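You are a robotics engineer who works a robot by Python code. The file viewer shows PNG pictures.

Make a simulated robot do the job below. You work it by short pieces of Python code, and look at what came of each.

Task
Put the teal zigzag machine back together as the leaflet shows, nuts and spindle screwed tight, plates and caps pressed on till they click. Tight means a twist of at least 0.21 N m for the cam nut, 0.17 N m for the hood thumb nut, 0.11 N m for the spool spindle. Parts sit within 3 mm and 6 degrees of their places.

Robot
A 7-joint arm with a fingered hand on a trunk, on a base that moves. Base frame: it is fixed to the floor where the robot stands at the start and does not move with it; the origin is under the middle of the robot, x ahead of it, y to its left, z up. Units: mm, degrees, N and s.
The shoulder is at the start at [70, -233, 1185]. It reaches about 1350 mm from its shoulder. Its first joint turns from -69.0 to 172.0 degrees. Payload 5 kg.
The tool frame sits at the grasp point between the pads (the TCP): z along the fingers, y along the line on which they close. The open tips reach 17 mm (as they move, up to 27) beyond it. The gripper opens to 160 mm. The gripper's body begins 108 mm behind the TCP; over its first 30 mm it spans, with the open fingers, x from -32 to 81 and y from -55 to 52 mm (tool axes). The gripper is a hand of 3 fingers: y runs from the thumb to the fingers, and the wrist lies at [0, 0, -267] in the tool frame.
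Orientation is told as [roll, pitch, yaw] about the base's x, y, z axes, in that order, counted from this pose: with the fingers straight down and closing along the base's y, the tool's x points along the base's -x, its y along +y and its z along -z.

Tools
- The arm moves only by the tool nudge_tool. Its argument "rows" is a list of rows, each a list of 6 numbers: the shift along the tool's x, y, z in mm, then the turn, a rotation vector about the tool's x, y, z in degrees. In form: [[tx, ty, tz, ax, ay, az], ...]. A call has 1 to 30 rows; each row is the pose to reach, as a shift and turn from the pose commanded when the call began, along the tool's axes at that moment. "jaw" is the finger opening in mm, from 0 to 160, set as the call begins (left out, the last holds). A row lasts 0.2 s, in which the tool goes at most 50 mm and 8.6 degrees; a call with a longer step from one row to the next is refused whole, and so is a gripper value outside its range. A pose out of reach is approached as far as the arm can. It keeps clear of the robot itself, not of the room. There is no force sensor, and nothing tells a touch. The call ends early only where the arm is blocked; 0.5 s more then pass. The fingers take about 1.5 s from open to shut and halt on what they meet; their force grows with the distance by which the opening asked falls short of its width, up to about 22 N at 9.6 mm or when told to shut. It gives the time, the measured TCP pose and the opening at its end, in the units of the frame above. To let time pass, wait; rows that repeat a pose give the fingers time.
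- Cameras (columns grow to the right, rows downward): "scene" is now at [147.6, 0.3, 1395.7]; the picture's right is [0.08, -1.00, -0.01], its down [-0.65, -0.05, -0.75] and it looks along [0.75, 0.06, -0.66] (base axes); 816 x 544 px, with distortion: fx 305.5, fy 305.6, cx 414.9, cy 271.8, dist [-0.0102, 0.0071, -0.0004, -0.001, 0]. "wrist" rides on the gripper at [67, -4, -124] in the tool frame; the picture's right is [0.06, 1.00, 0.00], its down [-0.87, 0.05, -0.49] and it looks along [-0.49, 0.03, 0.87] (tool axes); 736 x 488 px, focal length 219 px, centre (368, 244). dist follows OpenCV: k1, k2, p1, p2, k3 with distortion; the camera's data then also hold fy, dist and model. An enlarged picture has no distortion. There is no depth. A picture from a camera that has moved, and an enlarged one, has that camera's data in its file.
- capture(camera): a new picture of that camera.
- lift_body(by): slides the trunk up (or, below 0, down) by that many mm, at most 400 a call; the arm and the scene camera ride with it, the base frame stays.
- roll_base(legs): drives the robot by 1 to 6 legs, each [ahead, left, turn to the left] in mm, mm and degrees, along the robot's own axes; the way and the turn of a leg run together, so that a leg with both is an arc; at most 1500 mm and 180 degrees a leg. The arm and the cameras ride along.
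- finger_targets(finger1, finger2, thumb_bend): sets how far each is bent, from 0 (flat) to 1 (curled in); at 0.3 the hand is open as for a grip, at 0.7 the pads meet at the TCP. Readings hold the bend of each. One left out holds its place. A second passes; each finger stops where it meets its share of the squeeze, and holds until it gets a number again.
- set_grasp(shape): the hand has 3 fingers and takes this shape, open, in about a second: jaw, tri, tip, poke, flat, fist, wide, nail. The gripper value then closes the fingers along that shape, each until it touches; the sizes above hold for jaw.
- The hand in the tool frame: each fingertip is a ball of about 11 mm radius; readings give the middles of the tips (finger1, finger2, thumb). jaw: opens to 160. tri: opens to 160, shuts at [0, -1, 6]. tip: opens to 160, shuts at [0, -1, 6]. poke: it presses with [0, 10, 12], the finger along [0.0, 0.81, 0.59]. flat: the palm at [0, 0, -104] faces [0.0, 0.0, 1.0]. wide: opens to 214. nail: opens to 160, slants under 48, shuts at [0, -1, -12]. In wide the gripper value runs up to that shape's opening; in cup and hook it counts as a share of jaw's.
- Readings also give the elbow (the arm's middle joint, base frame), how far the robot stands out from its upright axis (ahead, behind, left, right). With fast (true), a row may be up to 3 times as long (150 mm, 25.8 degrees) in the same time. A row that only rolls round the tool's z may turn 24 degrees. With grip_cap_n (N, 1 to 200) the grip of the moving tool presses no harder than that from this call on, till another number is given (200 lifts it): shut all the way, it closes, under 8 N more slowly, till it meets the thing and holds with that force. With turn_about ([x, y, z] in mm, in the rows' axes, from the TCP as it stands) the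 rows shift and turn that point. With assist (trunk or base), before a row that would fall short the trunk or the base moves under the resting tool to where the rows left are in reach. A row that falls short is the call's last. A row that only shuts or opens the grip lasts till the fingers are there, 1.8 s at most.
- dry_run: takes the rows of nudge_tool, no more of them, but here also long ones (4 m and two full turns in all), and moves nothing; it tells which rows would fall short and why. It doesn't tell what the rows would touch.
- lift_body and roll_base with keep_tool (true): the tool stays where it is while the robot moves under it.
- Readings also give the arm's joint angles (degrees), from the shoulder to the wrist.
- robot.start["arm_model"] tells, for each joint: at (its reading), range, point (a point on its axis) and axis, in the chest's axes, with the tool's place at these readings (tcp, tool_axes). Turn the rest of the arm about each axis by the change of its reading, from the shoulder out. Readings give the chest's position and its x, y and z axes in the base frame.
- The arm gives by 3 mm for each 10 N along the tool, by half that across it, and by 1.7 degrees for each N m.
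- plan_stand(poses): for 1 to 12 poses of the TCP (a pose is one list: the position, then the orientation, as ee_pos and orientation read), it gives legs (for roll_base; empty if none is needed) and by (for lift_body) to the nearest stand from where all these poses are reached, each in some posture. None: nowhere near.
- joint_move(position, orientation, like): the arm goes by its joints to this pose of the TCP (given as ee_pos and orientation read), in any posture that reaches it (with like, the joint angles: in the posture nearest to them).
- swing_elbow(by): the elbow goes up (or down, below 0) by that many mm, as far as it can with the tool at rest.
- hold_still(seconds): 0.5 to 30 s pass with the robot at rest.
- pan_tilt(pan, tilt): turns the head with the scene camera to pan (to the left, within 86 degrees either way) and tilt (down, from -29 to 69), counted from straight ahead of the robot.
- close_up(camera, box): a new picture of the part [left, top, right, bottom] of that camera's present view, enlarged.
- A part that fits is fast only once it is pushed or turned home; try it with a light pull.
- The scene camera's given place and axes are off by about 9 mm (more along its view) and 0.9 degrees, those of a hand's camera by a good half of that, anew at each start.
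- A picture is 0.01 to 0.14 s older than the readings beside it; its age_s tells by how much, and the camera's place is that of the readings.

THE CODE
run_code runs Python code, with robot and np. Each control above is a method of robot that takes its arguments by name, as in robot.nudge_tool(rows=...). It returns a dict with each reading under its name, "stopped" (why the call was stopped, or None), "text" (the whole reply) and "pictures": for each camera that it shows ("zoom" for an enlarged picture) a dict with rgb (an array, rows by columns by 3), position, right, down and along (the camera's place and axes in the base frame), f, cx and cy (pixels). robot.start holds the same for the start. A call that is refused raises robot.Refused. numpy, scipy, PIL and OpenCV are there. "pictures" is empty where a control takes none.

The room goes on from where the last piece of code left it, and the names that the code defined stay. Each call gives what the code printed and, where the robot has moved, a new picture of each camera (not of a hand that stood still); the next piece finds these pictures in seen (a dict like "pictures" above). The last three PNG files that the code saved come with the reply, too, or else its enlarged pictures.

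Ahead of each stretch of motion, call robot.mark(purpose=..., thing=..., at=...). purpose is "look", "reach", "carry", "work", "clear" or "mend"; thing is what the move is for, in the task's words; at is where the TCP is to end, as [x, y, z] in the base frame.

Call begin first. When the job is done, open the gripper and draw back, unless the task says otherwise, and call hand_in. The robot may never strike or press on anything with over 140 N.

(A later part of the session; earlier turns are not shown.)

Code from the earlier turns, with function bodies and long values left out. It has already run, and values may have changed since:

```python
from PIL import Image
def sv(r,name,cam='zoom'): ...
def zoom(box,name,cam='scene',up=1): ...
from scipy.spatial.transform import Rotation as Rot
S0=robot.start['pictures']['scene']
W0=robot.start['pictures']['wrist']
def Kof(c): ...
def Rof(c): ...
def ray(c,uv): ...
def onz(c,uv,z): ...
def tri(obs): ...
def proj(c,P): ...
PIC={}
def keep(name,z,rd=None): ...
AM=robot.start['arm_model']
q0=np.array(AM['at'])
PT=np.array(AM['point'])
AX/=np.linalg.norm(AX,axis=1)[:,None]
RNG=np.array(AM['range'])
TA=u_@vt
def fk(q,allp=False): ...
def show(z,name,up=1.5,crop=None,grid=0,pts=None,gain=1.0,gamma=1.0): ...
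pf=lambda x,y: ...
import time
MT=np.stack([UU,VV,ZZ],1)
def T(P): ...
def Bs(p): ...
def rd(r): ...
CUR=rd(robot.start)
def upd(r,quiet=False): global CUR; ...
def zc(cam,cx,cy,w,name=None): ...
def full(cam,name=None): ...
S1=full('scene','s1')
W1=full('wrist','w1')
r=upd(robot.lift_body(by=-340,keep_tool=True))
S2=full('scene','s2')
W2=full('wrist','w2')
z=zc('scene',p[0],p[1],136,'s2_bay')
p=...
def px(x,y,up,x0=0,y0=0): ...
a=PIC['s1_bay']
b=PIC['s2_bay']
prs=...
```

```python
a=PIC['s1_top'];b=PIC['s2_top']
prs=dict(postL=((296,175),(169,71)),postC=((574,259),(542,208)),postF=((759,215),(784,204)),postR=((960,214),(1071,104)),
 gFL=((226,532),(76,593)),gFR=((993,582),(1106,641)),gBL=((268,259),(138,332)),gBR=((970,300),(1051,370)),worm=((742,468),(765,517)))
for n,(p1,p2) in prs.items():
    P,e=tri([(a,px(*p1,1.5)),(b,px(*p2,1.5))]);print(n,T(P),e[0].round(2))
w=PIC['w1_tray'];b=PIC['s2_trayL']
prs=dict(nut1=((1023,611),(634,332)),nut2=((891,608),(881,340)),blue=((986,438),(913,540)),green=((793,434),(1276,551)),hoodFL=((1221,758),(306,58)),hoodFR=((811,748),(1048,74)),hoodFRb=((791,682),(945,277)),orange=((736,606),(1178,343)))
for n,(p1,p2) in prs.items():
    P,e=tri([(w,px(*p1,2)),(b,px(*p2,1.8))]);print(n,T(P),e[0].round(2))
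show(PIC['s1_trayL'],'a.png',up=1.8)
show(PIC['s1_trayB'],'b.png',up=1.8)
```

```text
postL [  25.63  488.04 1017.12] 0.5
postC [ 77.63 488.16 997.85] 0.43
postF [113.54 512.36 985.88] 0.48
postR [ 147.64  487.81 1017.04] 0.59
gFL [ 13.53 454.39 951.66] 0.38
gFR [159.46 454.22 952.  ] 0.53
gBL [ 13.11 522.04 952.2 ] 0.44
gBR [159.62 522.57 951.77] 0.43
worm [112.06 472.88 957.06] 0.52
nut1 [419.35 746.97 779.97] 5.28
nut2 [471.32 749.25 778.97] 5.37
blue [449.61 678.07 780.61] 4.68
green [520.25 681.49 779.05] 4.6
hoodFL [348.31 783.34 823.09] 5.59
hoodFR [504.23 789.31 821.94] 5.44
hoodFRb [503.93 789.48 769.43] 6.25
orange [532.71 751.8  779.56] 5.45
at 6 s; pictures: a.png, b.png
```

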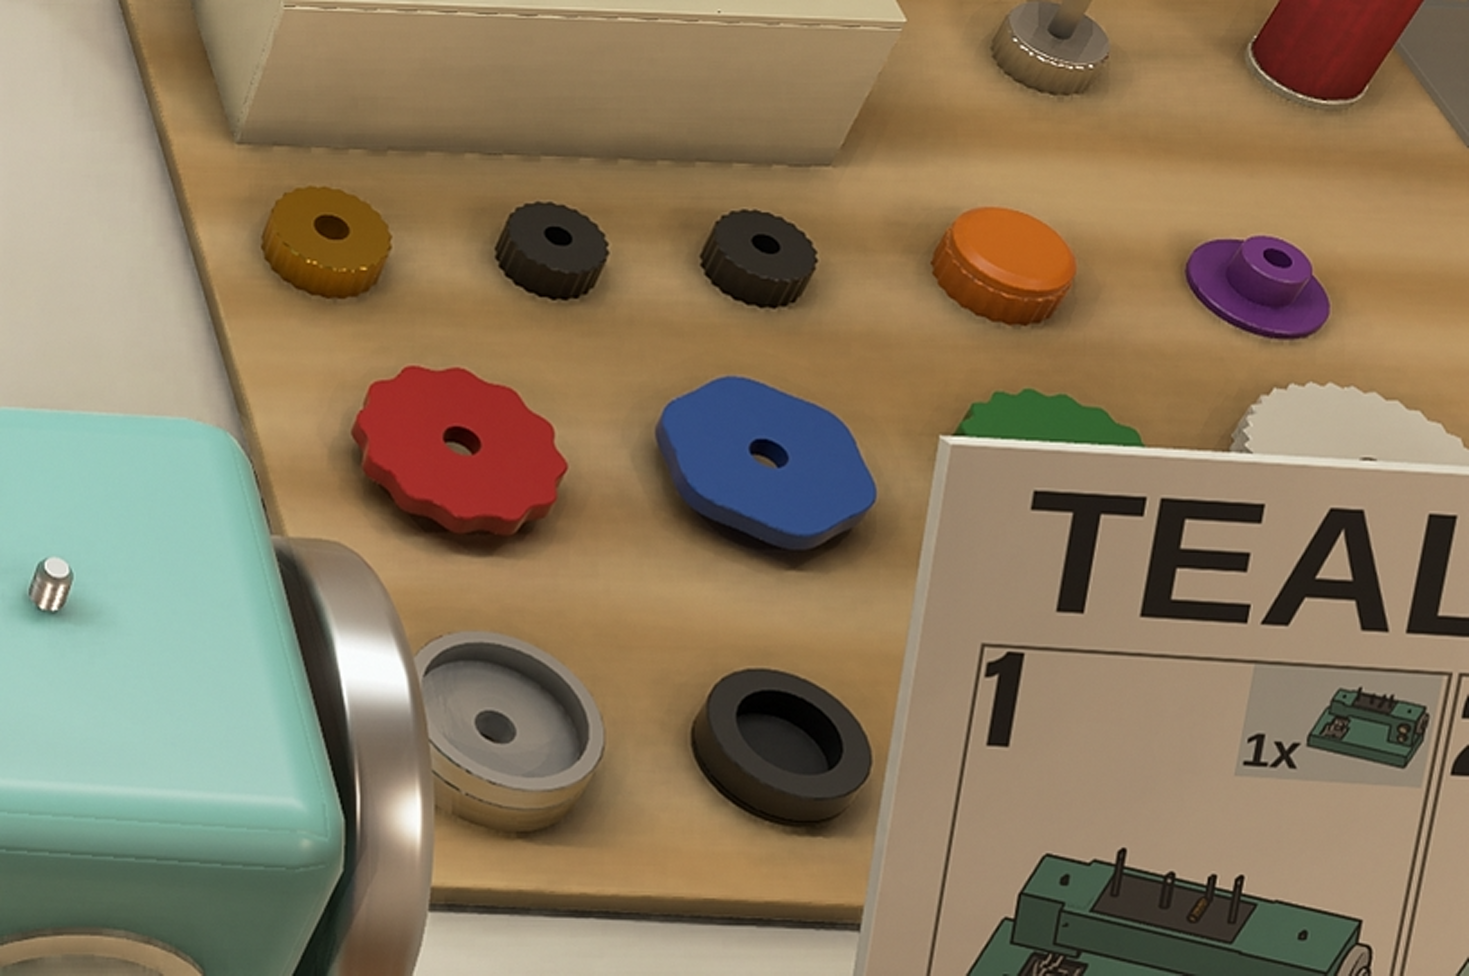

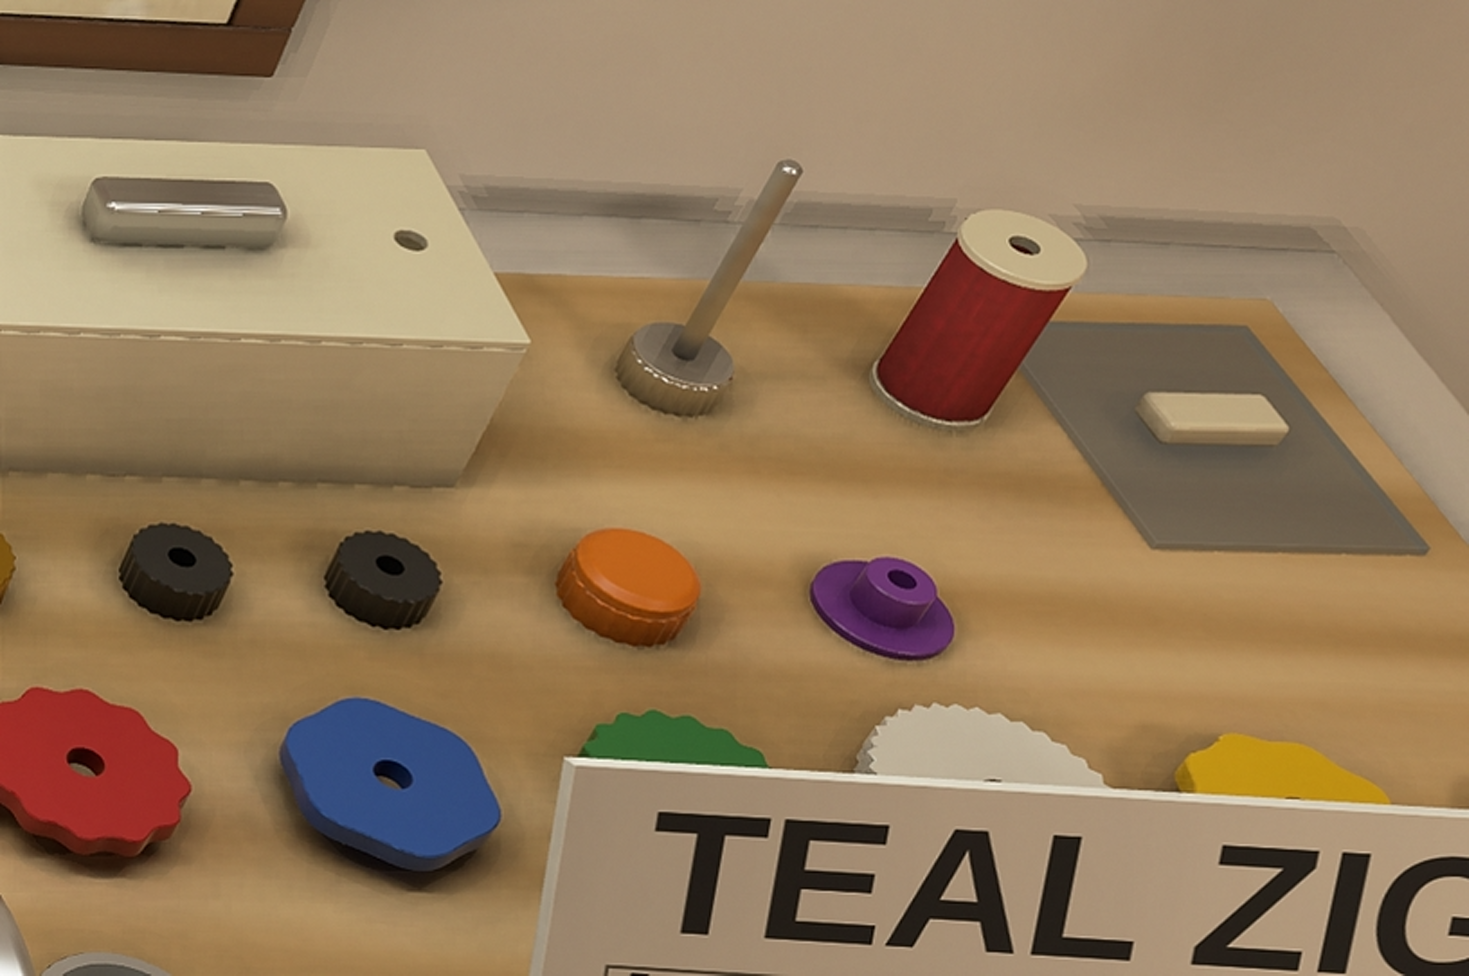

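```python
src=r'''
import numpy as np, cv2
from scipy.optimize import least_squares
from scipy.ndimage import map_coordinates, gaussian_filter
from scipy.spatial.transform import Slerp
R0=np.diag([-1.,1,-1])
def ori2R(o): return Rot.from_euler('xyz',o,degrees=True).as_matrix()@R0
def R2ori(R): return Rot.from_matrix(R@R0.T).as_euler('xyz',degrees=True)
def orth(R):
    u,_,vt=np.linalg.svd(R); return u@vt
def rv(v): return Rot.from_rotvec(np.radians(np.array(v,float))).as_matrix()
def vr(R): return np.degrees(Rot.from_matrix(R).as_rotvec())
def pose(rd=None):
    rd=rd or CUR; return T(rd['ee_pos']), MT.T@ori2R(rd['orientation'])
def HR(yaw=0,tilt=0):
    "table-frame tool axes: yaw 0 = camera toward the robot, fingers left; tilt>0 leans the wrist to the camera side"
    Rb=np.array([[0,-1,0],[-1,0,0],[0,0,-1.]])
    return rv([0,0,yaw])@Rb@rv([0,-tilt,0])
def cam(z,cal=None):
    "calibrated camera in the table frame"
    cal=CAL if cal is None else cal
    d=cal[z['cam']]; R=orth(MT.T@Rof(z)); p=T(z['position'])+R@d[:3]; R=R@rv(d[3:6])
    c=dict(z); c.update(position=p,right=R[:,0],down=R[:,1],along=R[:,2]); return c
def ortho(z,P,half=30,res=.1,R=np.eye(3)):
    c=cam(z); n=int(2*half/res); g=(np.arange(n)-(n-1)/2)*res
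    X,Y=np.meshgrid(g,-g); Q=np.array(P,float)+X[...,None]*R[:,0]+Y[...,None]*R[:,1]
    uv=pj(c,Q.reshape(-1,3)).reshape(n,n,2).astype(np.float32)
    return cv2.remap(z['rgb'],uv[...,0],uv[...,1],cv2.INTER_CUBIC)
def pj(c,P):
    if c.get('dist') is not None: return proj(c,P)
    q=(np.atleast_2d(P)-c['position'])@Rof(c); return q[:,:2]/q[:,2:]*c['f']+[c['cx'],c['cy']]
def samp(z,uv):
    if '_f' not in z: z['_f']=gaussian_filter(z['rgb'].astype(np.float32),(.8,.8,0))
    sh=uv.shape[:-1]; uv=uv.reshape(-1,2)
    return np.stack([map_coordinates(z['_f'][...,k],[uv[:,1],uv[:,0]],order=1,mode='constant',cval=np.nan) for k in range(3)],-1).reshape(*sh,3)
def edges(z,c,P,N,s,pol=0,n=41):
    "offsets along the 3D normals N from the points P to the strongest edge; pol +1: brighter outward"
    t=np.linspace(-s,s,n); Q=P[:,None]+t[None,:,None]*N[:,None]
    v=samp(z,pj(c,Q.reshape(-1,3)).reshape(len(P),n,2)); g=np.gradient(v,axis=1)
    m=np.linalg.norm(g,axis=2)
    if pol: m=m*(np.sign(g.sum(2))==pol)
    bad=np.isnan(m).any(1); m=np.nan_to_num(m)
    k=np.clip(m.argmax(1),1,n-2); i=np.arange(len(P)); a,b,cc=m[i,k-1],m[i,k],m[i,k+1]
    dk=np.clip(.5*(a-cc)/(a-2*b+cc-1e-9),-1,1); w=b/(t[1]-t[0]); w[bad|(k<=1)|(k>=n-2)]=0
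    return t[k]+dk*(t[1]-t[0]),w
def fitcirc(z,P,r,s=1.5,pol=0,ang=None,R=np.eye(3),fixr=False,it=3,n=90):
    c=cam(z); P=np.array(P,float)
    a=np.radians(np.linspace(0,360,n,endpoint=False) if ang is None else np.concatenate([np.arange(x,y,360/n) for x,y in ang]))
    N2=np.stack([np.cos(a),np.sin(a)],1); N=N2@R[:,:2].T
    for k in range(it):
        d,w=edges(z,c,P+r*N,N,s,pol); ok=w>.25*np.median(w[w>0]); pts=(r+d[ok,None])*N2[ok]
        f=lambda x:np.linalg.norm(pts-x[:2],axis=1)-(r if fixr else x[2])
        so=least_squares(f,[0,0,r],loss='cauchy',f_scale=max(.06,s/10)); P=P+R[:,:2]@so.x[:2]
        if not fixr: r=so.x[2]
        s=max(s*.6,.5)
    return dict(P=P,r=r,mad=float(np.median(np.abs(so.fun))),uv=pj(c,P)[0],pts=pj(c,P+r*N),n=int(ok.sum()))
def ring(P,r,R=np.eye(3),n=36):
    a=np.linspace(0,2*np.pi,n,endpoint=False); return np.array(P,float)+r*(np.cos(a)[:,None]*R[:,0]+np.sin(a)[:,None]*R[:,1])
def look(camn,P,mm=80,name=None):
    "enlarged picture centred on the table-frame point P, about mm wide"
    F=full(camn); c=cam(F); uv=pj(c,np.array(P,float))[0]; d=(np.array(P)-c['position'])@c['along']
    w=max(mm/d*c['f'],122 if camn=='wrist' else 136); w=min(w,730)
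    return zc(camn,uv[0],uv[1],w,name)
def tile(ims,name,cols=3):
    h=max(i.shape[0] for i in ims);w=max(i.shape[1] for i in ims);rows=-(-len(ims)//cols)
    o=np.zeros((rows*h,min(cols,len(ims))*w,3),np.uint8)
    for k,i in enumerate(ims): o[k//cols*h:k//cols*h+i.shape[0],k%cols*w:k%cols*w+i.shape[1]]=i
    Image.fromarray(o).save(name)
def ogrid(im,P,half,res,step=10):
    im=im.copy();n=im.shape[0]
    for a in range(int(np.ceil((P[0]-half)/step))*step,int(P[0]+half)+1,step):
        X=int(round((a-P[0])/res+(n-1)/2)); cv2.putText(im,str(a),(X-12,12),0,.38,(255,255,0),1)
        for b in range(int(np.ceil((P[1]-half)/step))*step,int(P[1]+half)+1,step):
            Y=int(round(-(b-P[1])/res+(n-1)/2)); cv2.drawMarker(im,(X,Y),(255,255,0),0,5,1)
    for b in range(int(np.ceil((P[1]-half)/step))*step,int(P[1]+half)+1,step):
        Y=int(round(-(b-P[1])/res+(n-1)/2)); cv2.putText(im,str(b),(1,Y+4),0,.38,(255,255,0),1)
    return im
def og(z,P,half=30,res=.1,step=10): return ogrid(ortho(z,P,half,res),P,half,res,step)
def torows(ps,Rs,base=None):
    p0,Rc=base or CMD
    return [list(map(float,np.r_[Rc.T@(p-p0),vr(Rc.T@R)])) for p,R in zip(ps,Rs)]
def path(wps,v=40,w=7.5,base=None,blend=40,ease=True):
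    "smooth path through the waypoints [(p,R),...]; v mm and w degrees a row at most"
    p0,Rc=base or CMD; P=[np.array(p0,float)]+[np.array(p,float) for p,_ in wps]; Rs=[Rc]
    for _,R in wps: Rs.append(Rs[-1] if R is None else R)
    L=[max(np.linalg.norm(P[i+1]-P[i])/v,np.linalg.norm(vr(Rs[i].T@Rs[i+1]))/w,1e-3) for i in range(len(wps))]
    s=np.r_[0,np.cumsum(L)]; sl=Slerp(s,Rot.from_matrix(np.array(Rs))); P=np.array(P)
    pos=lambda t:np.array([np.interp(t,s,P[:,k]) for k in range(3)])
    n=max(1,int(np.ceil(s[-1]-1e-6)))
    if ease and s[-1]>2:
        n=int(np.ceil(s[-1]+1.2)); sp=np.ones(n); sp[0]=.55; sp[-1]=.3
        if n>3: sp[-2]=.75
        while s[-1]/sp.sum()>1: sp=np.insert(sp,1,1.)
        ts=np.cumsum(sp)/sp.sum()*s[-1]
    else: ts=np.arange(1,n+1)/n*s[-1]
    ps=[];out=[]
    for t in ts:
        t=min(t,s[-1]); h=min(blend/v,t,s[-1]-t); tt=np.linspace(t-h,t+h,9)
        ps.append(np.mean([pos(x) for x in tt],0)); out.append(sl([t]).as_matrix()[0])
    return ps,out
def run(ps,Rs,quiet=False,**kw):
    global CMD
    i=0
    while i<len(ps):
        n=len(ps)-i
        if n>30: n=min(30,-(-n//(-(-n//30))))
        r=robot.nudge_tool(rows=torows(ps[i:i+n],Rs[i:i+n]),**kw); i+=n
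        upd(r,quiet or i<len(ps)); CMD=(np.array(ps[i-1]),Rs[i-1]); kw.pop('jaw',None)
        p,R=pose(); e=p-CMD[0]; ea=vr(R@CMD[1].T)
        extra=[l for l in r['text'].split('\n') if l.split(':')[0] not in STD]
        if r['stopped'] or extra: print('NOTE',r['stopped'],extra)
        if r['stopped'] or np.linalg.norm(e)>12: print('ERR',e,ea); return r
    if not quiet: print('  err',e,ea)
    return r
def go(*wps,v=40,w=7.5,blend=40,hold=0,**kw):
    ps,Rs=path(wps,v,w,blend=blend); return run(ps+[ps[-1]]*hold,Rs+[Rs[-1]]*hold,**kw)
def dry(*wps,base=None):
    ps,Rs=path(wps,150,25,base=base,ease=False,blend=0); r=robot.dry_run(rows=torows(ps,Rs)); print(r['text']); return r
def mark(purpose,thing,p): robot.mark(purpose=purpose,thing=thing,at=[float(x) for x in Bs(p)])
'''
open('lib.py','w').write(src); exec(src)
STD=set(l.split(':')[0] for l in robot.start['text'].split('\n'))
CAL=dict(scene=np.zeros(6),wrist=np.zeros(6))
CMD=pose(); print(CMD, HR(0,0))
r=dry(([530,605,900],HR(0,0)),([530,605,790],None)); print({k:v for k,v in r.items() if k!='text'})
for z in (W1,W2):
    p,R=pose(z['rd']); c=cam(z); print(R.T@(c['position']-p), vr(R.T@Rof(c)))
p,R=pose(rd(robot.start)); c=cam(dict(W0,cam='wrist')); print(R.T@(c['position']-p), vr(R.T@Rof(c)))
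tile([og(PIC['w1_tray'],(545,730,780),230,.33,50)],'a.png')
```

```text
(array([ 608.98,  604.19, 1110.6 ]), array([[-0., -1., -0.],
       [-1.,  0., -0.],
       [ 0.,  0., -1.]])) [[ 0. -1.  0.]
 [-1.  0.  0.]
 [ 0.  0. -1.]]
every row is in reach
fingertips at the last pose, as now bent (base frame): [[733.0, -65.0, 785.0], [758.0, -49.0, 785.0], [841.0, -212.0, 787.0]]
{'stopped': None, 'every row is in reach': '', 'fingertips at the last pose, as now bent (base frame)': [[733.0, -65.0, 785.0], [758.0, -49.0, 785.0], [841.0, -212.0, 787.0]], 'pictures': {}}
[  67.6    -4.59 -124.66] [-23.7  -22.23  84.37]
[  67.51   -4.54 -124.77] [-23.65 -22.24  84.34]
[  68.02   -2.   -123.68] [-23.75 -22.1   84.37]
at 6 s; pictures: scene, wrist, a.png
```

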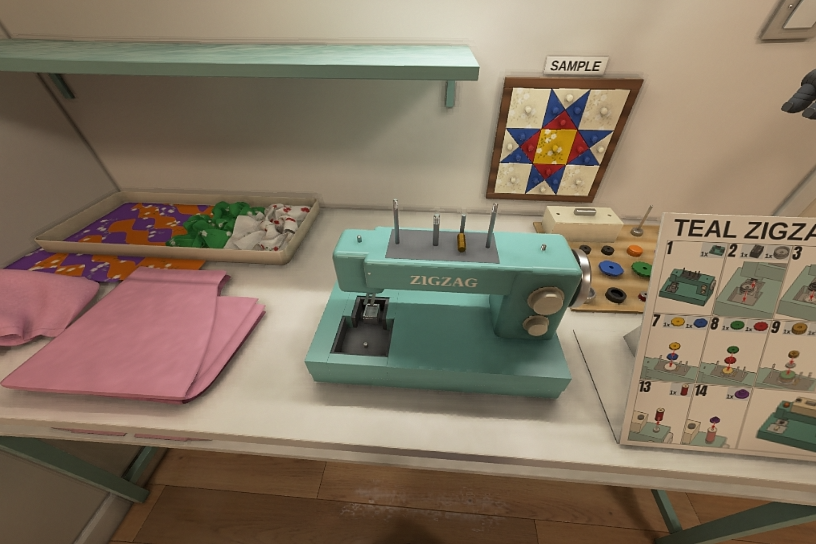

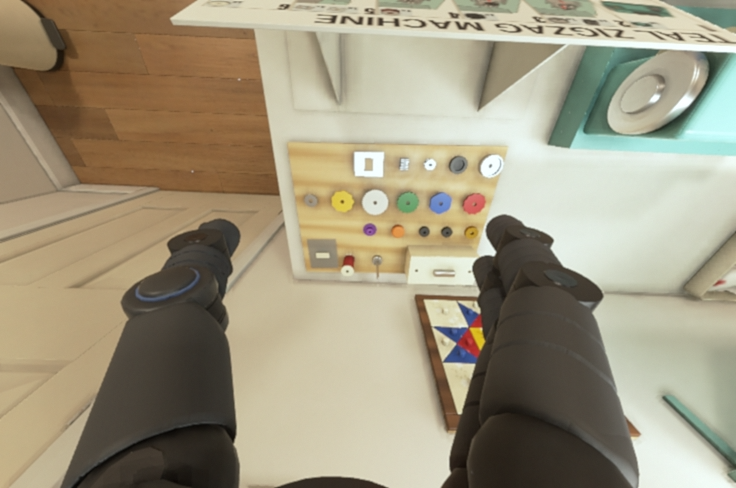

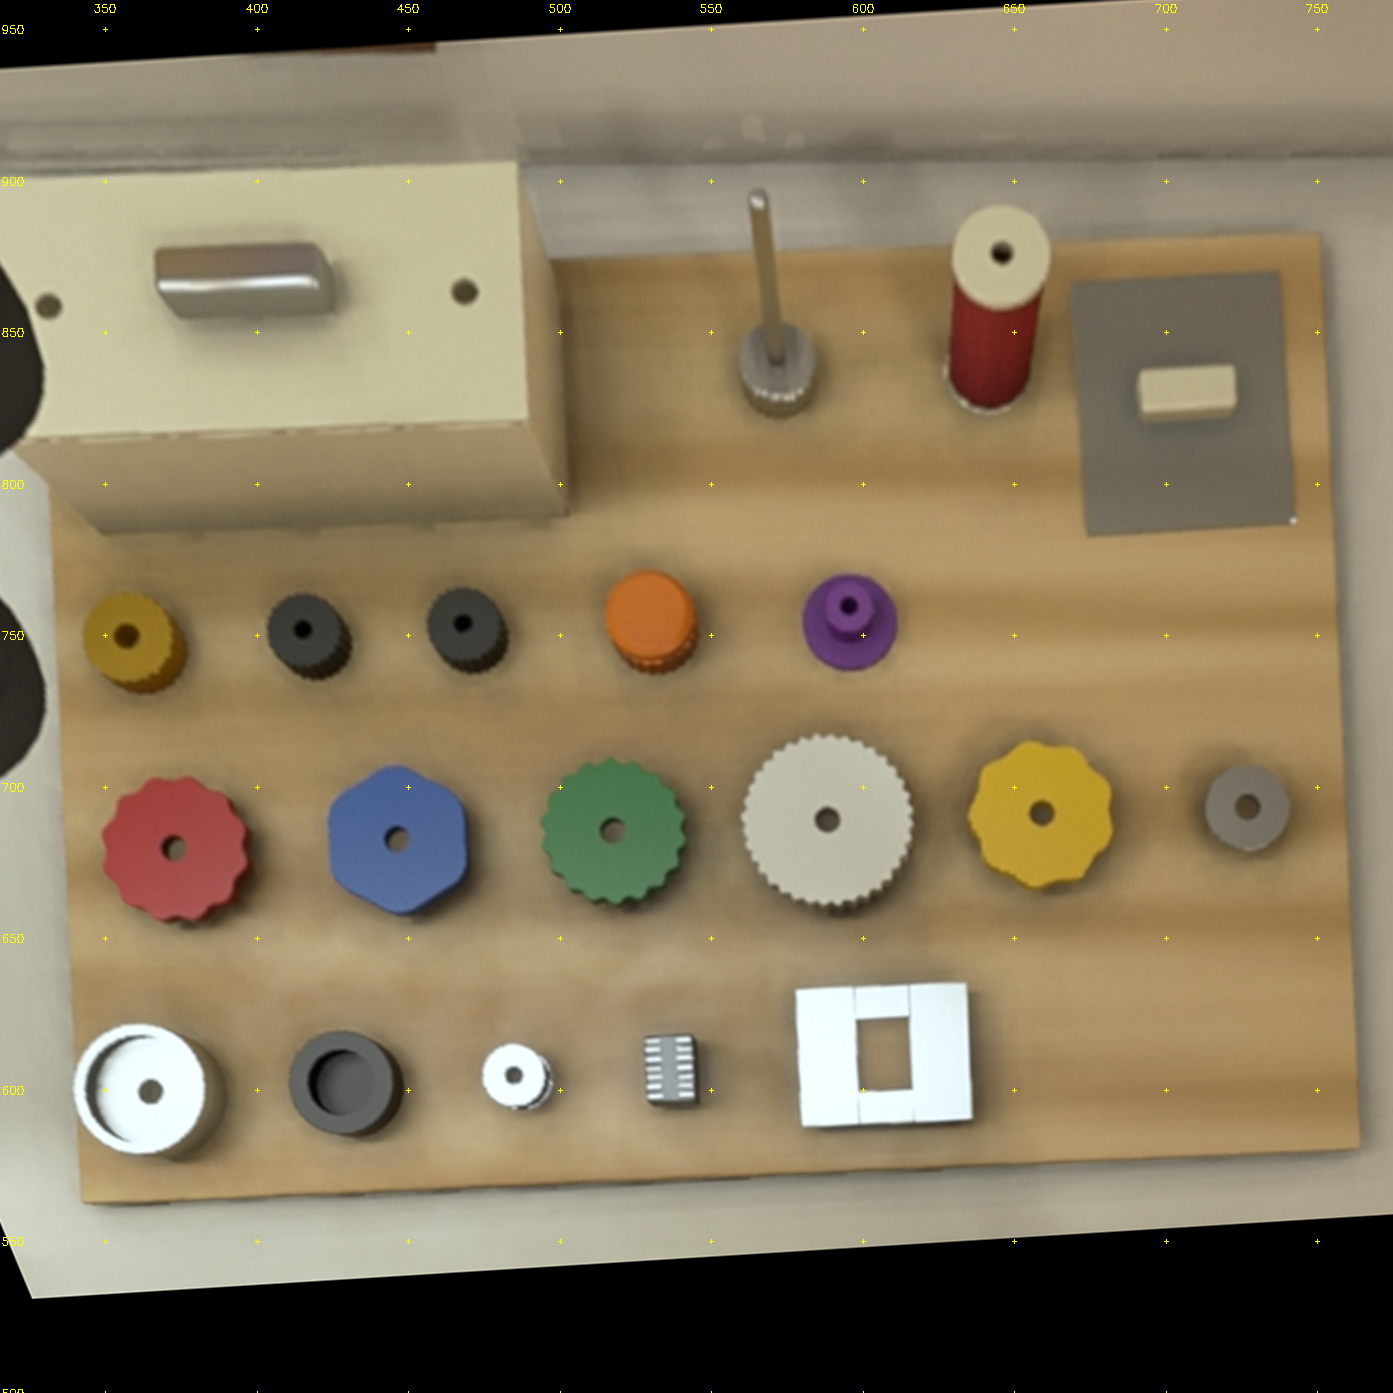

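```python
dry(([537,605,900],HR(0,0)),([537,605,790],None),([537,620,1080],None),([250,560,1080],None),([60,400,1000],None),([60,400,830],None),([60,400,830],HR(0,55)),([-25,420,840],None),([-25,490,826],None))
mark('reach','feed dog',[537,610,900])
r=upd(robot.set_grasp(shape='tip')); print(r['text'])
```

```text
would fall short: row 8, 9, 10, 11, 12, 13 (row 8: joint 2, 5 at its end (1 is at the shoulder); short by 92.0 mm and 0.0 degrees; the last pose is in reach with the trunk moved by -150.0 mm; with assist the robot looks for a place from which the rows are in reach)
fingertips at the last pose, as now bent (base frame): [[352.0, 352.0, 810.0], [367.0, 361.0, 835.0], [455.0, 202.0, 824.0]]
t 6.5 stop None T [ 609.43  604.73 1110.3 ] ori [0.1, 0.2, 31.5] w 160.0 tips [[13.8, 91.0, 6.8], [-15.3, 89.8, 6.0], [-0.2, -91.8, 4.9]] q [-5.8, 145.2, 13.1, 98.7, -80.9, 54.2, 23.1] elb [ 626.62  155.17 1448.  ]
time_s: 6.5
ee_pos: [834.4, -202.2, 1110.3]
orientation: [0.1, 0.2, 31.5]
gripper_width: 160.0
shape: tip
bend: [0.3, 0.3, 0.3]
fingertips: [[13.8, 91.0, 6.8], [-15.3, 89.8, 6.0], [-0.2, -91.8, 4.9]]
joint angles: [-5.8, 145.2, 13.1, 98.7, -80.9, 54.2, 23.1]
elbow: [460.5, -452.4, 1448.0]
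trunk travel left (down, up): [-375.0, 565.0]
robot x, y, heading: [43.6, -69.1, 31.7]
stands out: [658.0, 280.0, 280.0, 647.0]
chest position: [49.3, -70.9, 986.0]
chest axes: [[0.8516, 0.5241, -0.0026], [-0.5241, 0.8516, 0.0047], [0.0047, -0.0026, 1.0]]
head pan, tilt: [4.6, 40.9]
at 6 s; pictures: scene, wrist
```

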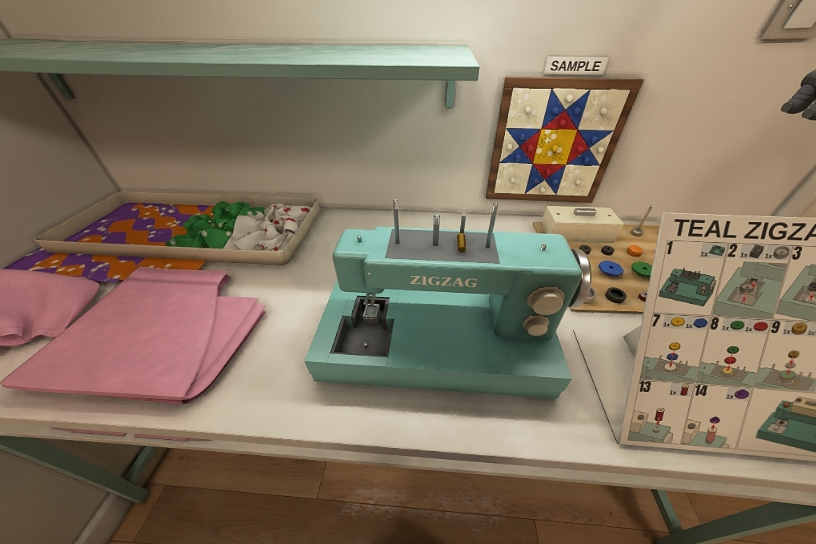

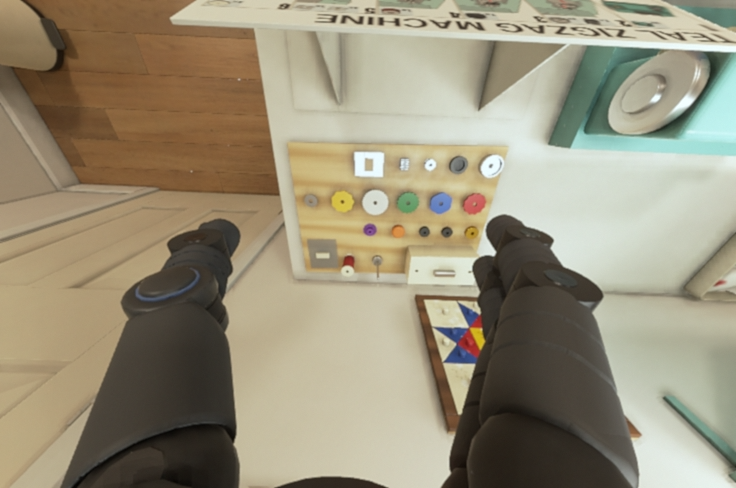

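```python
src2=r'''
def chest(rd=None):
    rd=rd or CUR; return T(rd['chest position']), orth(MT.T@np.array(rd['chest axes']).T)
def jac(q):
    p,R,ps,axs=fk(q,True); J=np.vstack([np.cross(axs,p-ps).T,axs.T*300])*np.pi/180; return p,R,J
MID=RNG.mean(1);HALF=(RNG[:,1]-RNG[:,0])/2
def ik(p,R,q,ch,it=60,push=True):
    pc=ch[1].T@(np.array(p,float)-ch[0]);Rc=ch[1].T@R;q=np.array(q,float)
    for k in range(it):
        a,b,J=jac(q);e=np.r_[pc-a,Rot.from_matrix(Rc@b.T).as_rotvec()*300]
        Ji=J.T@np.linalg.inv(J@J.T+np.eye(6)*.05); dq=Ji@e
        if push and k<it-8:
            m=np.minimum(q-RNG[:,0],RNG[:,1]-q); g=-np.sign(q-MID)*np.exp(-m/12); g[6]*=.2; g/=max(np.linalg.norm(g),1e-9)
            dq+=(np.eye(7)-Ji@J)@g*6*(1-k/it)
        dq*=min(1,15/np.abs(dq).max()); q=np.clip(q+dq,RNG[:,0],RNG[:,1])
    a,b,ps,_=fk(q,True); err=np.linalg.norm(np.r_[pc-a,Rot.from_matrix(Rc@b.T).as_rotvec()*300])
    m=np.minimum(q-RNG[:,0],RNG[:,1]-q)
    return q,err,m[:6].min(),ps@ch[1].T+ch[0]
'''
open('lib2.py','w').write(src2); exec(src2)
ch=chest(); print(ch)
a,b=fk(np.array(CUR['joint angles'])); print(ch[1]@a+ch[0],pose()[0])
KP=dict(hookT=((362,600,785),HR(0,0)),dog=((537,605,785),HR(0,0)),wash=((730,690,785),HR(0,0)),slide=((705,830,790),HR(0,0)),hood=((425,825,840),HR(0,0)),
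 tr=((300,560,1060),HR(0,0)),postL=((25,488,1050),HR(0,0)),postC=((78,488,965),HR(0,0)),spool=((225,488,1090),HR(0,0)),
 dog55=((-25,490,826),HR(0,55)),dog55b=((60,400,830),HR(0,55)),plateL=((-40,490,830),HR(-90,35)),plateT=((595,612,785),HR(-90,35)),hookFL=((-25,433,806),HR(-40,25)),hookF=((-25,433,806),HR(0,25)))
qs=np.array([10,100,0,100,-50,30,0.])
for du,dv,zc_ in ((0,0,1185),(0,0,1350),(0,0,1500),(0,-100,1350),(0,-100,1500),(-100,-50,1400)):
    c2=(np.array([ch[0][0]+du,ch[0][1]+dv,zc_]),ch[1]); out=[]
    for n,(p,R) in KP.items():
        q,e,m,ps=ik(p,R,qs,c2); out.append(f'{n}:{m:.0f}' if e<1 else f'{n}:X{e:.0f}')
    print(du,dv,zc_,' '.join(out))
```

```text
(array([ 86.22,   4.84, 986.  ]), array([[-0., -1.,  0.],
       [ 1., -0.,  0.],
       [-0.,  0.,  1.]]))
[ 603.14  600.35 1116.02] [ 609.43  604.73 1110.3 ]
0 0 1185 hookT:8 dog:20 wash:20 slide:7 hood:2 tr:7 postL:X121 postC:X82 spool:3 dog55:X88 dog55b:X137 plateL:X172 plateT:0 hookFL:X51 hookF:4
0 0 1350 hookT:X36 dog:3 wash:2 slide:X85 hood:X59 tr:7 postL:X161 postC:X148 spool:1 dog55:X10 dog55b:X68 plateL:X173 plateT:3 hookFL:X43 hookF:6
0 0 1500 hookT:X234 dog:16 wash:X208 slide:X296 hood:X232 tr:2 postL:X241 postC:X256 spool:X12 dog55:6 dog55b:23 plateL:X145 plateT:4 hookFL:X6 hookF:7
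0 -100 1350 hookT:X73 dog:X6 wash:X58 slide:X201 hood:X160 tr:4 postL:X164 postC:X147 spool:1 dog55:9 dog55b:2 plateL:X103 plateT:4 hookFL:8 hookF:14
0 -100 1500 hookT:X259 dog:X207 wash:X280 slide:X390 hood:X315 tr:0 postL:X238 postC:X250 spool:X14 dog55:19 dog55b:27 plateL:X75 plateT:1 hookFL:7 hookF:13
-100 -50 1400 hookT:X56 dog:X21 wash:X119 slide:X256 hood:X126 tr:12 postL:X78 postC:X76 spool:8 dog55:9 dog55b:8 plateL:X142 plateT:2 hookFL:X7 hookF:12
at 6 s; pictures: none, as the robot has not moved
```

```python
rng=np.random.default_rng(0)
def best(p,R,c2,n=10):
    sols=[]
    for k in range(n):
        q=RNG[:,0]+rng.random(7)*2*HALF if k>1 else (np.array(CUR['joint angles']) if k else qs)
        sols.append(ik(p,R,q,c2,it=50))
    ok=[s for s in sols if s[1]<1]
    return max(ok,key=lambda s:s[2]) if ok else min(sols,key=lambda s:s[1])
t=time.time()
c2=(np.array([86,5,1185.]),ch[1])
for n,(p,R) in KP.items():
    q,e,m,ps=best(p,R,c2); print(n,q.round(0),round(e),round(m),ps[3].round(0))
print(time.time()-t)
```

```text
hookT [ 109.   51. -122.  126.  -70.    0.   72.] 0 14 [ 727.  437. 1292.]
dog [-45. 127.  20. 120. -51.   7.  54.] 0 20 [ 754.  344. 1406.]
wash [106.  -0. 116.  95.  63.  14.  85.] 0 21 [ 346.  617. 1323.]
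slide [109.   4. 127.  77.  55.  26.  97.] 0 20 [ 380.  608. 1341.]
hood [ 108.   43. -118.   92.  -74.   12.   48.] 0 10 [ 672.  489. 1303.]
tr [ 142.   43. -123.  131.  -70.   31.   82.] 0 13 [ 674.  353. 1513.]
postL [128.  18. -99. 129. -68.  30. 114.] 0 15 [ 448.  505. 1519.]
postC [ 124.   21. -106.  136.  -65.   19.  114.] 5 8 [ 485.  524. 1473.]
spool [ 134.   41. -102.  137.  -77.   35.   97.] 0 7 [ 652.  399. 1493.]
dog55 [ -20.  -23.  -59.  139.   84.  -27. -167.] 18 0 [ 64. -82. 705.]
dog55b [ -35.  -18.  -64.  144.   77.  -23. -169.] 95 0 [ 104. -214.  748.]
plateL [ 122.  -23. -123.  108.  -71.   35. -155.] 0 0 [  65.  511. 1435.]
plateT [-57. 144.  25. 120. -73.  -8. 162.] 0 3 [ 628.  483. 1407.]
hookFL [ 112.  -16. -111.  130.  -81.    1.  172.] 51 3 [ 124.  569. 1371.]
hookF [ 117.  -15. -116.  140.  -71.  -18.  151.] 0 4 [ 137.  554. 1416.]
3.987114429473877
at 6 s; pictures: none, as the robot has not moved
```

```python
src3=r'''
def _rot(ax,ang):
    K=np.array([[0,-ax[2],ax[1]],[ax[2],0,-ax[0]],[-ax[1],ax[0],0]]); return np.eye(3)+np.sin(ang)[:,None,None]*K+(1-np.cos(ang))[:,None,None]*(K@K)
def fkN(Q):
    N=len(Q);R=np.tile(np.eye(3),(N,1,1));t=np.zeros((N,3));ps=[];axs=[]
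    for i in range(7):
        ps.append(R@PT[i]+t);axs.append(R@AX[i]);Ri=_rot(AX[i],np.radians(Q[:,i]-q0[i]))
        t=np.einsum('nij,nj->ni',R,PT[i]-Ri@PT[i])+t;R=R@Ri
    return R@np.array(AM['tcp'])+t,R@TA,np.stack(ps,1),np.stack(axs,1)
def ikN(P,Rt,Q,it=45,push=True):
    "targets in the chest frame"
    Q=Q.copy()
    for k in range(it+1):
        a,b,ps,axs=fkN(Q);e=np.c_[P-a,Rot.from_matrix(Rt@b.transpose(0,2,1)).as_rotvec()*300]
        m=np.minimum(Q-RNG[:,0],RNG[:,1]-Q)
        if k==it: break
        J=np.concatenate([np.cross(axs,a[:,None]-ps),axs*300],2).transpose(0,2,1)*np.pi/180
        Ji=J.transpose(0,2,1)@np.linalg.inv(J@J.transpose(0,2,1)+np.eye(6)*.05);dq=np.einsum('nij,nj->ni',Ji,e)
        if push and k<it-6:
            g=-np.sign(Q-MID)*np.exp(-m/8);g[:,6]=0;g/=np.linalg.norm(g,axis=1,keepdims=True)+1e-12
            dq+=np.einsum('nij,nj->ni',np.eye(7)-Ji@J,g)*14*(1-k/it)
        dq*=np.minimum(1,20/np.abs(dq).max(1))[:,None];Q=Q+dq;Q[:,6]=(Q[:,6]+180)%360-180;Q[:,:6]=np.clip(Q[:,:6],RNG[:6,0],RNG[:6,1])
    return Q,np.linalg.norm(e,axis=1),m[:,:6].min(1),ps
SEED=np.array([[-20,130,15,110,-65,25,40],[115,25,-110,110,-65,10,90],[20,40,-30,110,-30,0,60],[70,60,-70,100,-60,0,60.]])
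def study(KP,stands):
    P=[];Rt=[];Q=[]
    for (u,v,h,zc_) in stands:
        Rc=rv([0,0,90+h]);pc=np.array([u,v,zc_])
        for p,R in KP.values():
            for s in SEED: P.append(Rc.T@(np.array(p)-pc));Rt.append(Rc.T@R);Q.append(s)
    Q,e,m,ps=ikN(np.array(P),np.array(Rt),np.array(Q,float))
    sh=(len(stands),len(KP),len(SEED)); m=np.where(e<1,m,-e/5)
    return Q.reshape(*sh,7),m.reshape(sh),ps.reshape(*sh,7,3)
'''
open('lib3.py','w').write(src3); exec(src3)
KP=dict(hookT=((362,600,785),HR(0,0)),hookTL=((362,600,785),HR(-90,25)),dog=((537,605,785),HR(0,0)),dogB=((537,605,785),HR(180,45)),plB=((605,618,785),HR(180,38)),plL=((595,612,785),HR(-90,35)),slideL=((705,830,790),HR(-90,20)),
 tr=((300,560,1060),HR(0,0)),dog50=((-25,490,826),HR(0,50)),pl38=((-25,475,828),HR(0,38)),plateL=((-40,490,830),HR(-90,35)),hookFL=((-25,433,806),HR(-40,25)),hookF=((-25,433,806),HR(0,25)),
 wash=((730,690,785),HR(0,0)),hood=((425,825,840),HR(0,0)),postL=((25,488,1050),HR(0,0)),postC=((78,488,965),HR(0,0)),spool=((225,488,1090),HR(0,0)))
stands=[(u,v,h,z_) for u in (-150,-30,86) for v in (5,-100,-200) for h in (0,30) for z_ in (1100,1250,1400)]
t=time.time();Q,m,ps=study(KP,stands);print(time.time()-t)
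print(' '*22,' '.join(f'{k[:6]:>6}' for k in KP))
for s,mm in zip(stands,m): print(f'{str(s):22}',' '.join(f'{x:6.0f}' for x in mm.max(1)))
```

```text
-6     -1     16      8     13    -48    -45     12    -23    -41     22     11      8      4     13
(-150, 5, 0, 1250)         17      6     23    -20    -19     10     15     17    -16    -24     13     -7    -22     14     15      2      1      6
(-150, 5, 0, 1400)         24     12     25    -14     -3     14     23     17      8      5      9      5      5     25     22      2      5      5
(-150, 5, 30, 1100)        18     11     18     19     22     20     30      5    -74    -82     -8    -56    -70     28     25     -8    -18      3
(-150, 5, 30, 1250)        22     16     28     15     22     32     40     10    -35    -50      2    -36    -70     38     33    -24    -24     -5
(-150, 5, 30, 1400)        31     26     40      1      5     40     32     10      2     -5      7     -6     -7     49     41    -22    -13     -8
(-150, -100, 0, 1100)      18      7     21    -38    -27     13     12     10    -17    -13     13      2    -11      7      9     17     16     10
(-150, -100, 0, 1250)      17      8     15    -36    -34      7     30     16      2      1     11      7      2     15     16     15     15     16
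(-150, -100, 0, 1400)      24     13     25    -65      4     15     16     18     15     13      9     10     13     18     21     16     18     17
(-150, -100, 30, 1100)     26     20     24     11     15     23     32      9    -42    -48      3    -30    -43     33     25      8      4      7
(-150, -100, 30, 1250)     33     28     35     -7     -2     33     15     18    -20    -42      4    -14    -26     43     34      2      2      9
(-150, -100, 30, 1400)     41     13     46     -6      3     31     26     21      7      4      6      4      3     39     21      2      6      8
(-150, -200, 0, 1100)      12      6     13    -36    -34      8     -5      5      5      7      9     14      8    -18    -23     16     16      6
(-150, -200, 0, 1250)      18     10     17    -56     -1     10     -9     11     12     12      9     14     13    -32     -5     19     18     12
(-150, -200, 0, 1400)      25     15     24     -7    -10     17    -17     14     23     23      8     14     23    -37    -18     21     21     14
(-150, -200, 30, 1100)     28     21     28      1      3     25     21     11    -23    -17      0     -4    -15     33     23     14     17      9
(-150, -200, 30, 1250)     36     28     38    -25     -4     31     22     20    -37     -2      3      4     -1      9     13     14     14     18
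(-150, -200, 30, 1400)     33     14     42    -10    -21     22    -10     29     14     11      5      8     12     13     21     15     18     19
(-30, 5, 0, 1100)          19      6     25     -4      1     10     10     11    -24    -23     11     -1    -21     23     12     12      6     10
(-30, 5, 0, 1250)          17      8     19    -13     -6      6     13     12     -2     -5      9      6     -5     14     17      6      3      3
(-30, 5, 0, 1400)          24     11     24      0      3      9     21     13     11     10      8      8      8     25     22      6      7      1
(-30, 5, 30, 1100)         10      5     19     17     19     18     27      9    -57    -59      6    -34    -55     24     24     -4    -17      1
(-30, 5, 30, 1250)         15     11     27     20     28     23     36      2    -19    -38     11    -16    -34     34     33    -19    -24    -19
(-30, 5, 30, 1400)         24      7     35      2      4     26     26      2      0      1      9      4    -13     45     33    -19    -14    -21
(-30, -100, 0, 1100)       14      7     19    -32    -22      7      8      8     -2      1     11     10      2     14     12     22     18     11
(-30, -100, 0, 1250)       18      9     16    -34    -28      5     14     12      7      7     10     15      7     16     17     19     16     15
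(-30, -100, 0, 1400)       24     12     24    -58    -46     11     27     16     19     17      8     12     16     24     22     19     20     15
(-30, -100, 30, 1100)      22     18     25     12     17     20     27     11    -38    -33      7    -13    -32     29     24      9      4     11
(-30, -100, 30, 1250)      26     23     34      3      8     29     21     15    -45    -17      8      1    -15     39     32      3      2      4
(-30, -100, 30, 1400)      35      9     45      0      3     13     25     15      9      7      8      7      7     46     20      4      6      3
(-30, -200, 0, 1100)       15      7     12    -52    -43      3     22      9     10     12     10     20     13      8      8     21     21     12
(-30, -200, 0, 1250)       20     10     18    -51    -47      7     23     13     16     17      9     17     18     16     14     23     22     15
(-30, -200, 0, 1400)       25     13     24    -76      6     13     -6     17     27     26      7     14     21     11     14     24     23     18
(-30, -200, 30, 1100)      27     18     28      6      9     21     13     12    -12     -8      3      5     -6     31     21     12     16     11
(-30, -200, 30, 1250)      36     20     36    -16    -12     27     14     21    -24      3      5      9      3     34     15     16     14     16
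(-30, -200, 30, 1400)      26     11     38      0      3     14     11     27     16      8      7     10     15     30     21     16     17     15
(86, 5, 0, 1100)           16     10     21     -3      1      4      7     14     -5      1      3      8      2     22     15     18     11     11
(86, 5, 0, 1250)           19     10     15      0      1      3     12     11     -7     -1      0      3      6     15     19     13      9      4
(86, 5, 0, 1400)           24     11     24      5      6      7     18     11      7      7     -1      2      6     25     23     13     13      2
(86, 5, 30, 1100)           4      3     14     17     18     10     25      5    -27    -29     15     -5    -28     23     24      4     -8     -2
(86, 5, 30, 1250)          10      9     19     20     28     17     33     -4    -13    -10     13      4    -11     34     32     -5    -15    -21
(86, 5, 30, 1400)          20      7     27      6      6      4     20     -4     -6      2     11      9      4     45     19     -4     -4    -24
(86, -100, 0, 1100)        17     10     16    -27    -16      2      8     14      5     10      2     12     11     15     14     26     23     17
(86, -100, 0, 1250)        20     11     18    -24     -9      5     13     17      4     10      1      8     16     17     18     25     21     17
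(86, -100, 0, 1400)        24     12     24    -20      0      9     18     19     17     15      0      8     15     24     22     25     24     16
(86, -100, 30, 1100)       17     14     26     12     16     17     24     13    -13    -11      9      5    -10     27     23     13      8     10
(86, -100, 30, 1250)       21     14     30      7     13     23     21     11    -11      2      9     10      2     37     26      9      5      3
(86, -100, 30, 1400)       25      9     38      2      4      6     21     11      7      0      9     10     10     44     20      9      9      1
(86, -200, 0, 1100)        18      9     14    -58    -50      3      5     14     14     20      0     15     21     11     11     25     24     17
(86, -200, 0, 1250)        21     11     19    -53    -47      6     25     17     13     17      0     13     21     17     16     26     25     20
(86, -200, 0, 1400)        25     13     25    -73    -69     10     22     20     26     22     -0     13     20     23     20     26     25     21
(86, -200, 30, 1100)       27     13     27      2      8     17     18     13      3      4      5     12      5     29     19     10     13     12
(86, -200, 30, 1250)       28     11     36     -8     -1     18     11     20     -3      8      7     11     10     39     13     14     16     15
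(86, -200, 30, 1400)       24     10     27    -10      0      9     22     24     18      8      8     12     15     28     21     17     17     14
at 6 s; pictures: none, as the robot has not moved
```

```python
for k in ('dogB','plB'): KP.pop(k)
KP['dogSet']=((40,405,830),HR(0,0));KP['dogRe']=((40,405,830),HR(0,50));KP['hookTF']=((362,600,785),HR(-40,25));KP['slideT']=((705,830,790),HR(-90,25));KP['hookFLb']=((-25,433,806),HR(-30,25))
stands=[(0,-170,0,1200),(0,-170,0,1330),(-30,-190,0,1280)]
Q,m,ps=study(KP,stands)
for i,s in enumerate(stands):
    print(s)
    for j,k in enumerate(KP):
        o=[]
        for f in range(4):
            e=ps[i,j,f,3]; o.append(f'{m[i,j,f]:4.0f} {str(Q[i,j,f,[0,1,2,4,6]].round().astype(int).tolist()):28}')
        if i==2: print(f'{k:8}',*o)
        else: print(f'{k:8}',m[i,j].round(),end=';')
```

```text
(0, -170, 0, 1200)
hookT    [ 5. 18. 18. 18.];hookTL   [-11.   9.   9.   9.];dog      [ 9. 15. 15. 15.];plL      [1. 5. 5. 5.];slideL   [-40.   2.  22.   2.];tr       [ 6. 13. 13. 13.];dog50    [-77.  11.  11.  11.];pl38     [-55.  13.  13.  13.];plateL   [-71.   8.   8.   8.];hookFL   [-59.  18.  18.  18.];hookF    [-46.  14.  14.  14.];wash     [ 0. 14. 14. 14.];hood     [-25.  15.  14.  15.];postL    [-15.  24.  24.  24.];postC    [-6. 23. 23. 23.];spool    [ 6. 16. 16. 16.];dogSet   [-18.  18.  18.  18.];dogRe    [-68.   0.   0.   0.];hookTF   [ 3. 16. 16. 16.];slideT   [-42.  11.  11.   9.];hookFLb  [-58.  19.  19.  19.];(0, -170, 0, 1330)
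hookT    [-10.  22.  22.  22.];hookTL   [-33.  12.  12.  12.];dog      [-4. 21. 21. 21.];plL      [-25.   9.   9.   9.];slideL   [-63. -25.  30.  29.];tr       [ 8. 16. 16. 16.];dog50    [-79.   6.  20.  20.];pl38     [-81.  15.  15.  15.];plateL   [-87.   8.   8.   8.];hookFL   [-78.  15.  15.  15.];hookF    [-67.  20.  20.  20.];wash     [-33.  20.  20.  20.];hood     [-43.  19.  18.  19.];postL    [-17.  25.  25.  25.];postC    [-13.  23.  23.  23.];spool    [ 7. 18. 18. 18.];dogSet   [-36.  24.  24.  24.];dogRe    [-58. -18.  10.  10.];hookTF   [-17.  20.  20.  20.];slideT   [-64. -21.  31.  30.];hookFLb  [-77.  15.  15.  15.];(-30, -190, 0, 1280)
hookT      -1 [-66, 145, 27, -40, 56]        20 [99, 47, -123, -64, 45]        20 [99, 47, -123, -64, 45]        20 [99, 47, -123, -64, 45]     
hookTL    -23 [-66, 147, 36, -65, 152]       11 [102, 31, -134, -73, 149]      11 [102, 31, -134, -73, 149]      11 [102, 31, -134, -73, 149]   
dog         2 [-64, 139, 17, -35, 43]        19 [98, 55, -123, -65, 27]        19 [98, 55, -123, -65, 27]        19 [98, 55, -123, -65, 27]     
plL       -15 [-66, 147, 20, -59, 140]        8 [99, 42, -134, -76, 131]        8 [99, 42, -134, -76, 131]        8 [99, 42, -134, -76, 131]    
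slideL    -61 [-66, 147, 1, -28, 135]       -50 [85, 20, -147, -42, 121]       24 [62, 26, -9, -9, -9]           24 [62, 26, -9, -11, -8]       
tr          8 [-49, 139, 43, -66, 57]        14 [128, 43, -131, -70, 56]       14 [128, 43, -131, -70, 56]       14 [128, 43, -131, -70, 56]    
dog50    -195 [-66, 147, 18, -84, -63]        9 [104, -1, -138, -75, 136]      17 [27, 26, -51, -43, 9]           9 [104, -1, -138, -75, 136]   
pl38      -60 [-66, 147, 54, -76, 125]       17 [104, 9, -130, -67, 116]       17 [104, 9, -130, -67, 116]       17 [104, 9, -130, -67, 116]    
plateL    -76 [-66, 147, 59, -84, -168]       9 [109, -13, -136, -75, -177]     9 [109, -13, -136, -75, -177]     9 [109, -13, -136, -75, -177] 
hookFL    -64 [-66, 147, 59, -80, 160]       16 [108, -1, -131, -68, 154]      16 [108, -1, -131, -68, 154]      16 [108, -1, -131, -68, 154]   
hookF     -50 [-66, 147, 54, -64, 112]       18 [103, 13, -126, -63, 109]      18 [103, 13, -126, -63, 109]      18 [103, 13, -126, -63, 109]   
wash      -29 [-66, 144, 3, -17, 43]         17 [90, 44, -126, -67, -1]        15 [89, 44, -123, -69, -3]        17 [90, 44, -126, -67, -1]     
hood      -40 [-66, 147, 25, -40, 44]        16 [95, 25, -129, -68, 19]        15 [94, 25, -128, -69, 19]        16 [95, 25, -129, -68, 19]     
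postL     -11 [-64, 147, 71, -75, 84]        23 [126, 23, -123, -61, 87]       23 [126, 23, -123, -61, 87]       23 [126, 23, -123, -61, 87]    
postC      -5 [-66, 147, 62, -67, 82]        22 [118, 28, -124, -62, 83]       22 [118, 28, -124, -62, 83]       22 [118, 28, -124, -62, 83]    
spool       7 [-46, 140, 49, -67, 69]        16 [133, 41, -130, -68, 69]       16 [133, 41, -130, -68, 69]       16 [133, 41, -130, -68, 69]    
dogSet    -23 [-66, 147, 53, -56, 93]        22 [105, 26, -123, -61, 92]       22 [105, 26, -123, -61, 92]       22 [105, 26, -123, -61, 92]    
dogRe     -63 [-66, 147, 32, -83, 149]      -10 [106, -15, -147, -84, 169]      6 [16, 31, -44, -49, 11]        -10 [106, -15, -147, -84, 169]  
hookTF     -2 [-66, 147, 28, -46, 107]       19 [98, 46, -123, -65, 98]        19 [98, 46, -123, -65, 98]        19 [98, 46, -123, -65, 98]     
slideT    -62 [-66, 147, 4, -35, 132]       -48 [85, 19, -147, -48, 118]       27 [61, 27, -14, -15, 0]          27 [61, 27, -14, -15, 0]       
hookFLb   -62 [-66, 147, 58, -78, 151]       17 [107, 2, -130, -67, 145]       17 [107, 2, -130, -67, 145]       17 [107, 2, -130, -67, 145]
at 6 s; pictures: none, as the robot has not moved
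```

```python
mark('reach','feed dog',[504,414,1410])
r=upd(robot.roll_base(legs=[[-190,105,0]]))
r=upd(robot.lift_body(by=295)); print(r['text'])
CMD=pose(); ch=chest(); print(ch)
q1,e,m,ps=ik([545,600,1130],HR(0,0),[120,50,-125,110,-65,20,30],ch); print(q1,e,m,ps[3])
qa=np.array(CUR['joint angles'])
for s in np.linspace(0,1,7):
    a,b,ps,_=fk(qa+(q1-qa)*s,True); print((ch[1]@a+ch[0]).round(),(ch[1]@ps[3]+ch[0]).round())
```

```text
t 8.8 stop None T [ 507.45  414.34 1110.4 ] ori [0.1, 0.2, 31.5] w 160.0 tips [[13.8, 91.0, 6.8], [-15.3, 89.8, 6.0], [-0.2, -91.8, 4.9]] q [-5.8, 145.2, 13.1, 98.7, -80.9, 54.1, 23.1] elb [ 526.85  -35.06 1446.7 ]
t 12.9 stop None T [ 507.99  415.41 1404.5 ] ori [0.1, 0.2, 31.5] w 160.0 tips [[13.8, 91.0, 6.8], [-15.3, 89.8, 6.0], [-0.2, -91.8, 4.9]] q [-5.7, 145.4, 13.0, 98.6, -80.9, 54.4, 23.0] elb [ 521.26  -31.15 1738.7 ]
time_s: 12.9
ee_pos: [620.0, -215.0, 1404.5]
orientation: [0.1, 0.2, 31.5]
gripper_width: 160.0
shape: tip
bend: [0.3, 0.3, 0.3]
fingertips: [[13.8, 91.0, 6.8], [-15.3, 89.8, 6.0], [-0.2, -91.8, 4.9]]
joint angles: [-5.7, 145.4, 13.0, 98.6, -80.9, 54.4, 23.0]
elbow: [246.6, -460.3, 1738.7]
trunk travel left (down, up): [-671.0, 269.0]
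robot x, y, heading: [-170.8, -82.1, 31.7]
stands out: [658.0, 280.0, 280.0, 647.0]
chest position: [-164.8, -82.2, 1278.6]
chest axes: [[0.8515, 0.5244, -0.0027], [-0.5244, 0.8515, 0.0047], [0.0048, -0.0026, 1.0]]
head pan, tilt: [4.6, 40.9]
(array([ -16.34, -183.44, 1278.6 ]), array([[-0., -1.,  0.],
       [ 1., -0.,  0.],
       [-0.,  0.,  1.]]))
[ 134.18   50.16 -138.51   84.85  -80.79   27.48   25.24] 4.0837410738384334e-13 3.2126806891953663 [ 625.67  175.08 1523.18]
[ 500.  412. 1411.] [ 522.  -34. 1741.]
[ 705.  298. 1351.] [ 649. -188. 1625.]
[ 765.  266. 1179.] [ 734. -228. 1453.]
[ 696.  341. 1027.] [ 772. -147. 1314.]
[578. 451. 968.] [ 761.   -0. 1276.]
[ 508.  542. 1001.] [ 710.  132. 1358.]
[ 545.  600. 1130.] [ 626.  175. 1523.]
at 13 s; pictures: scene, wrist
```

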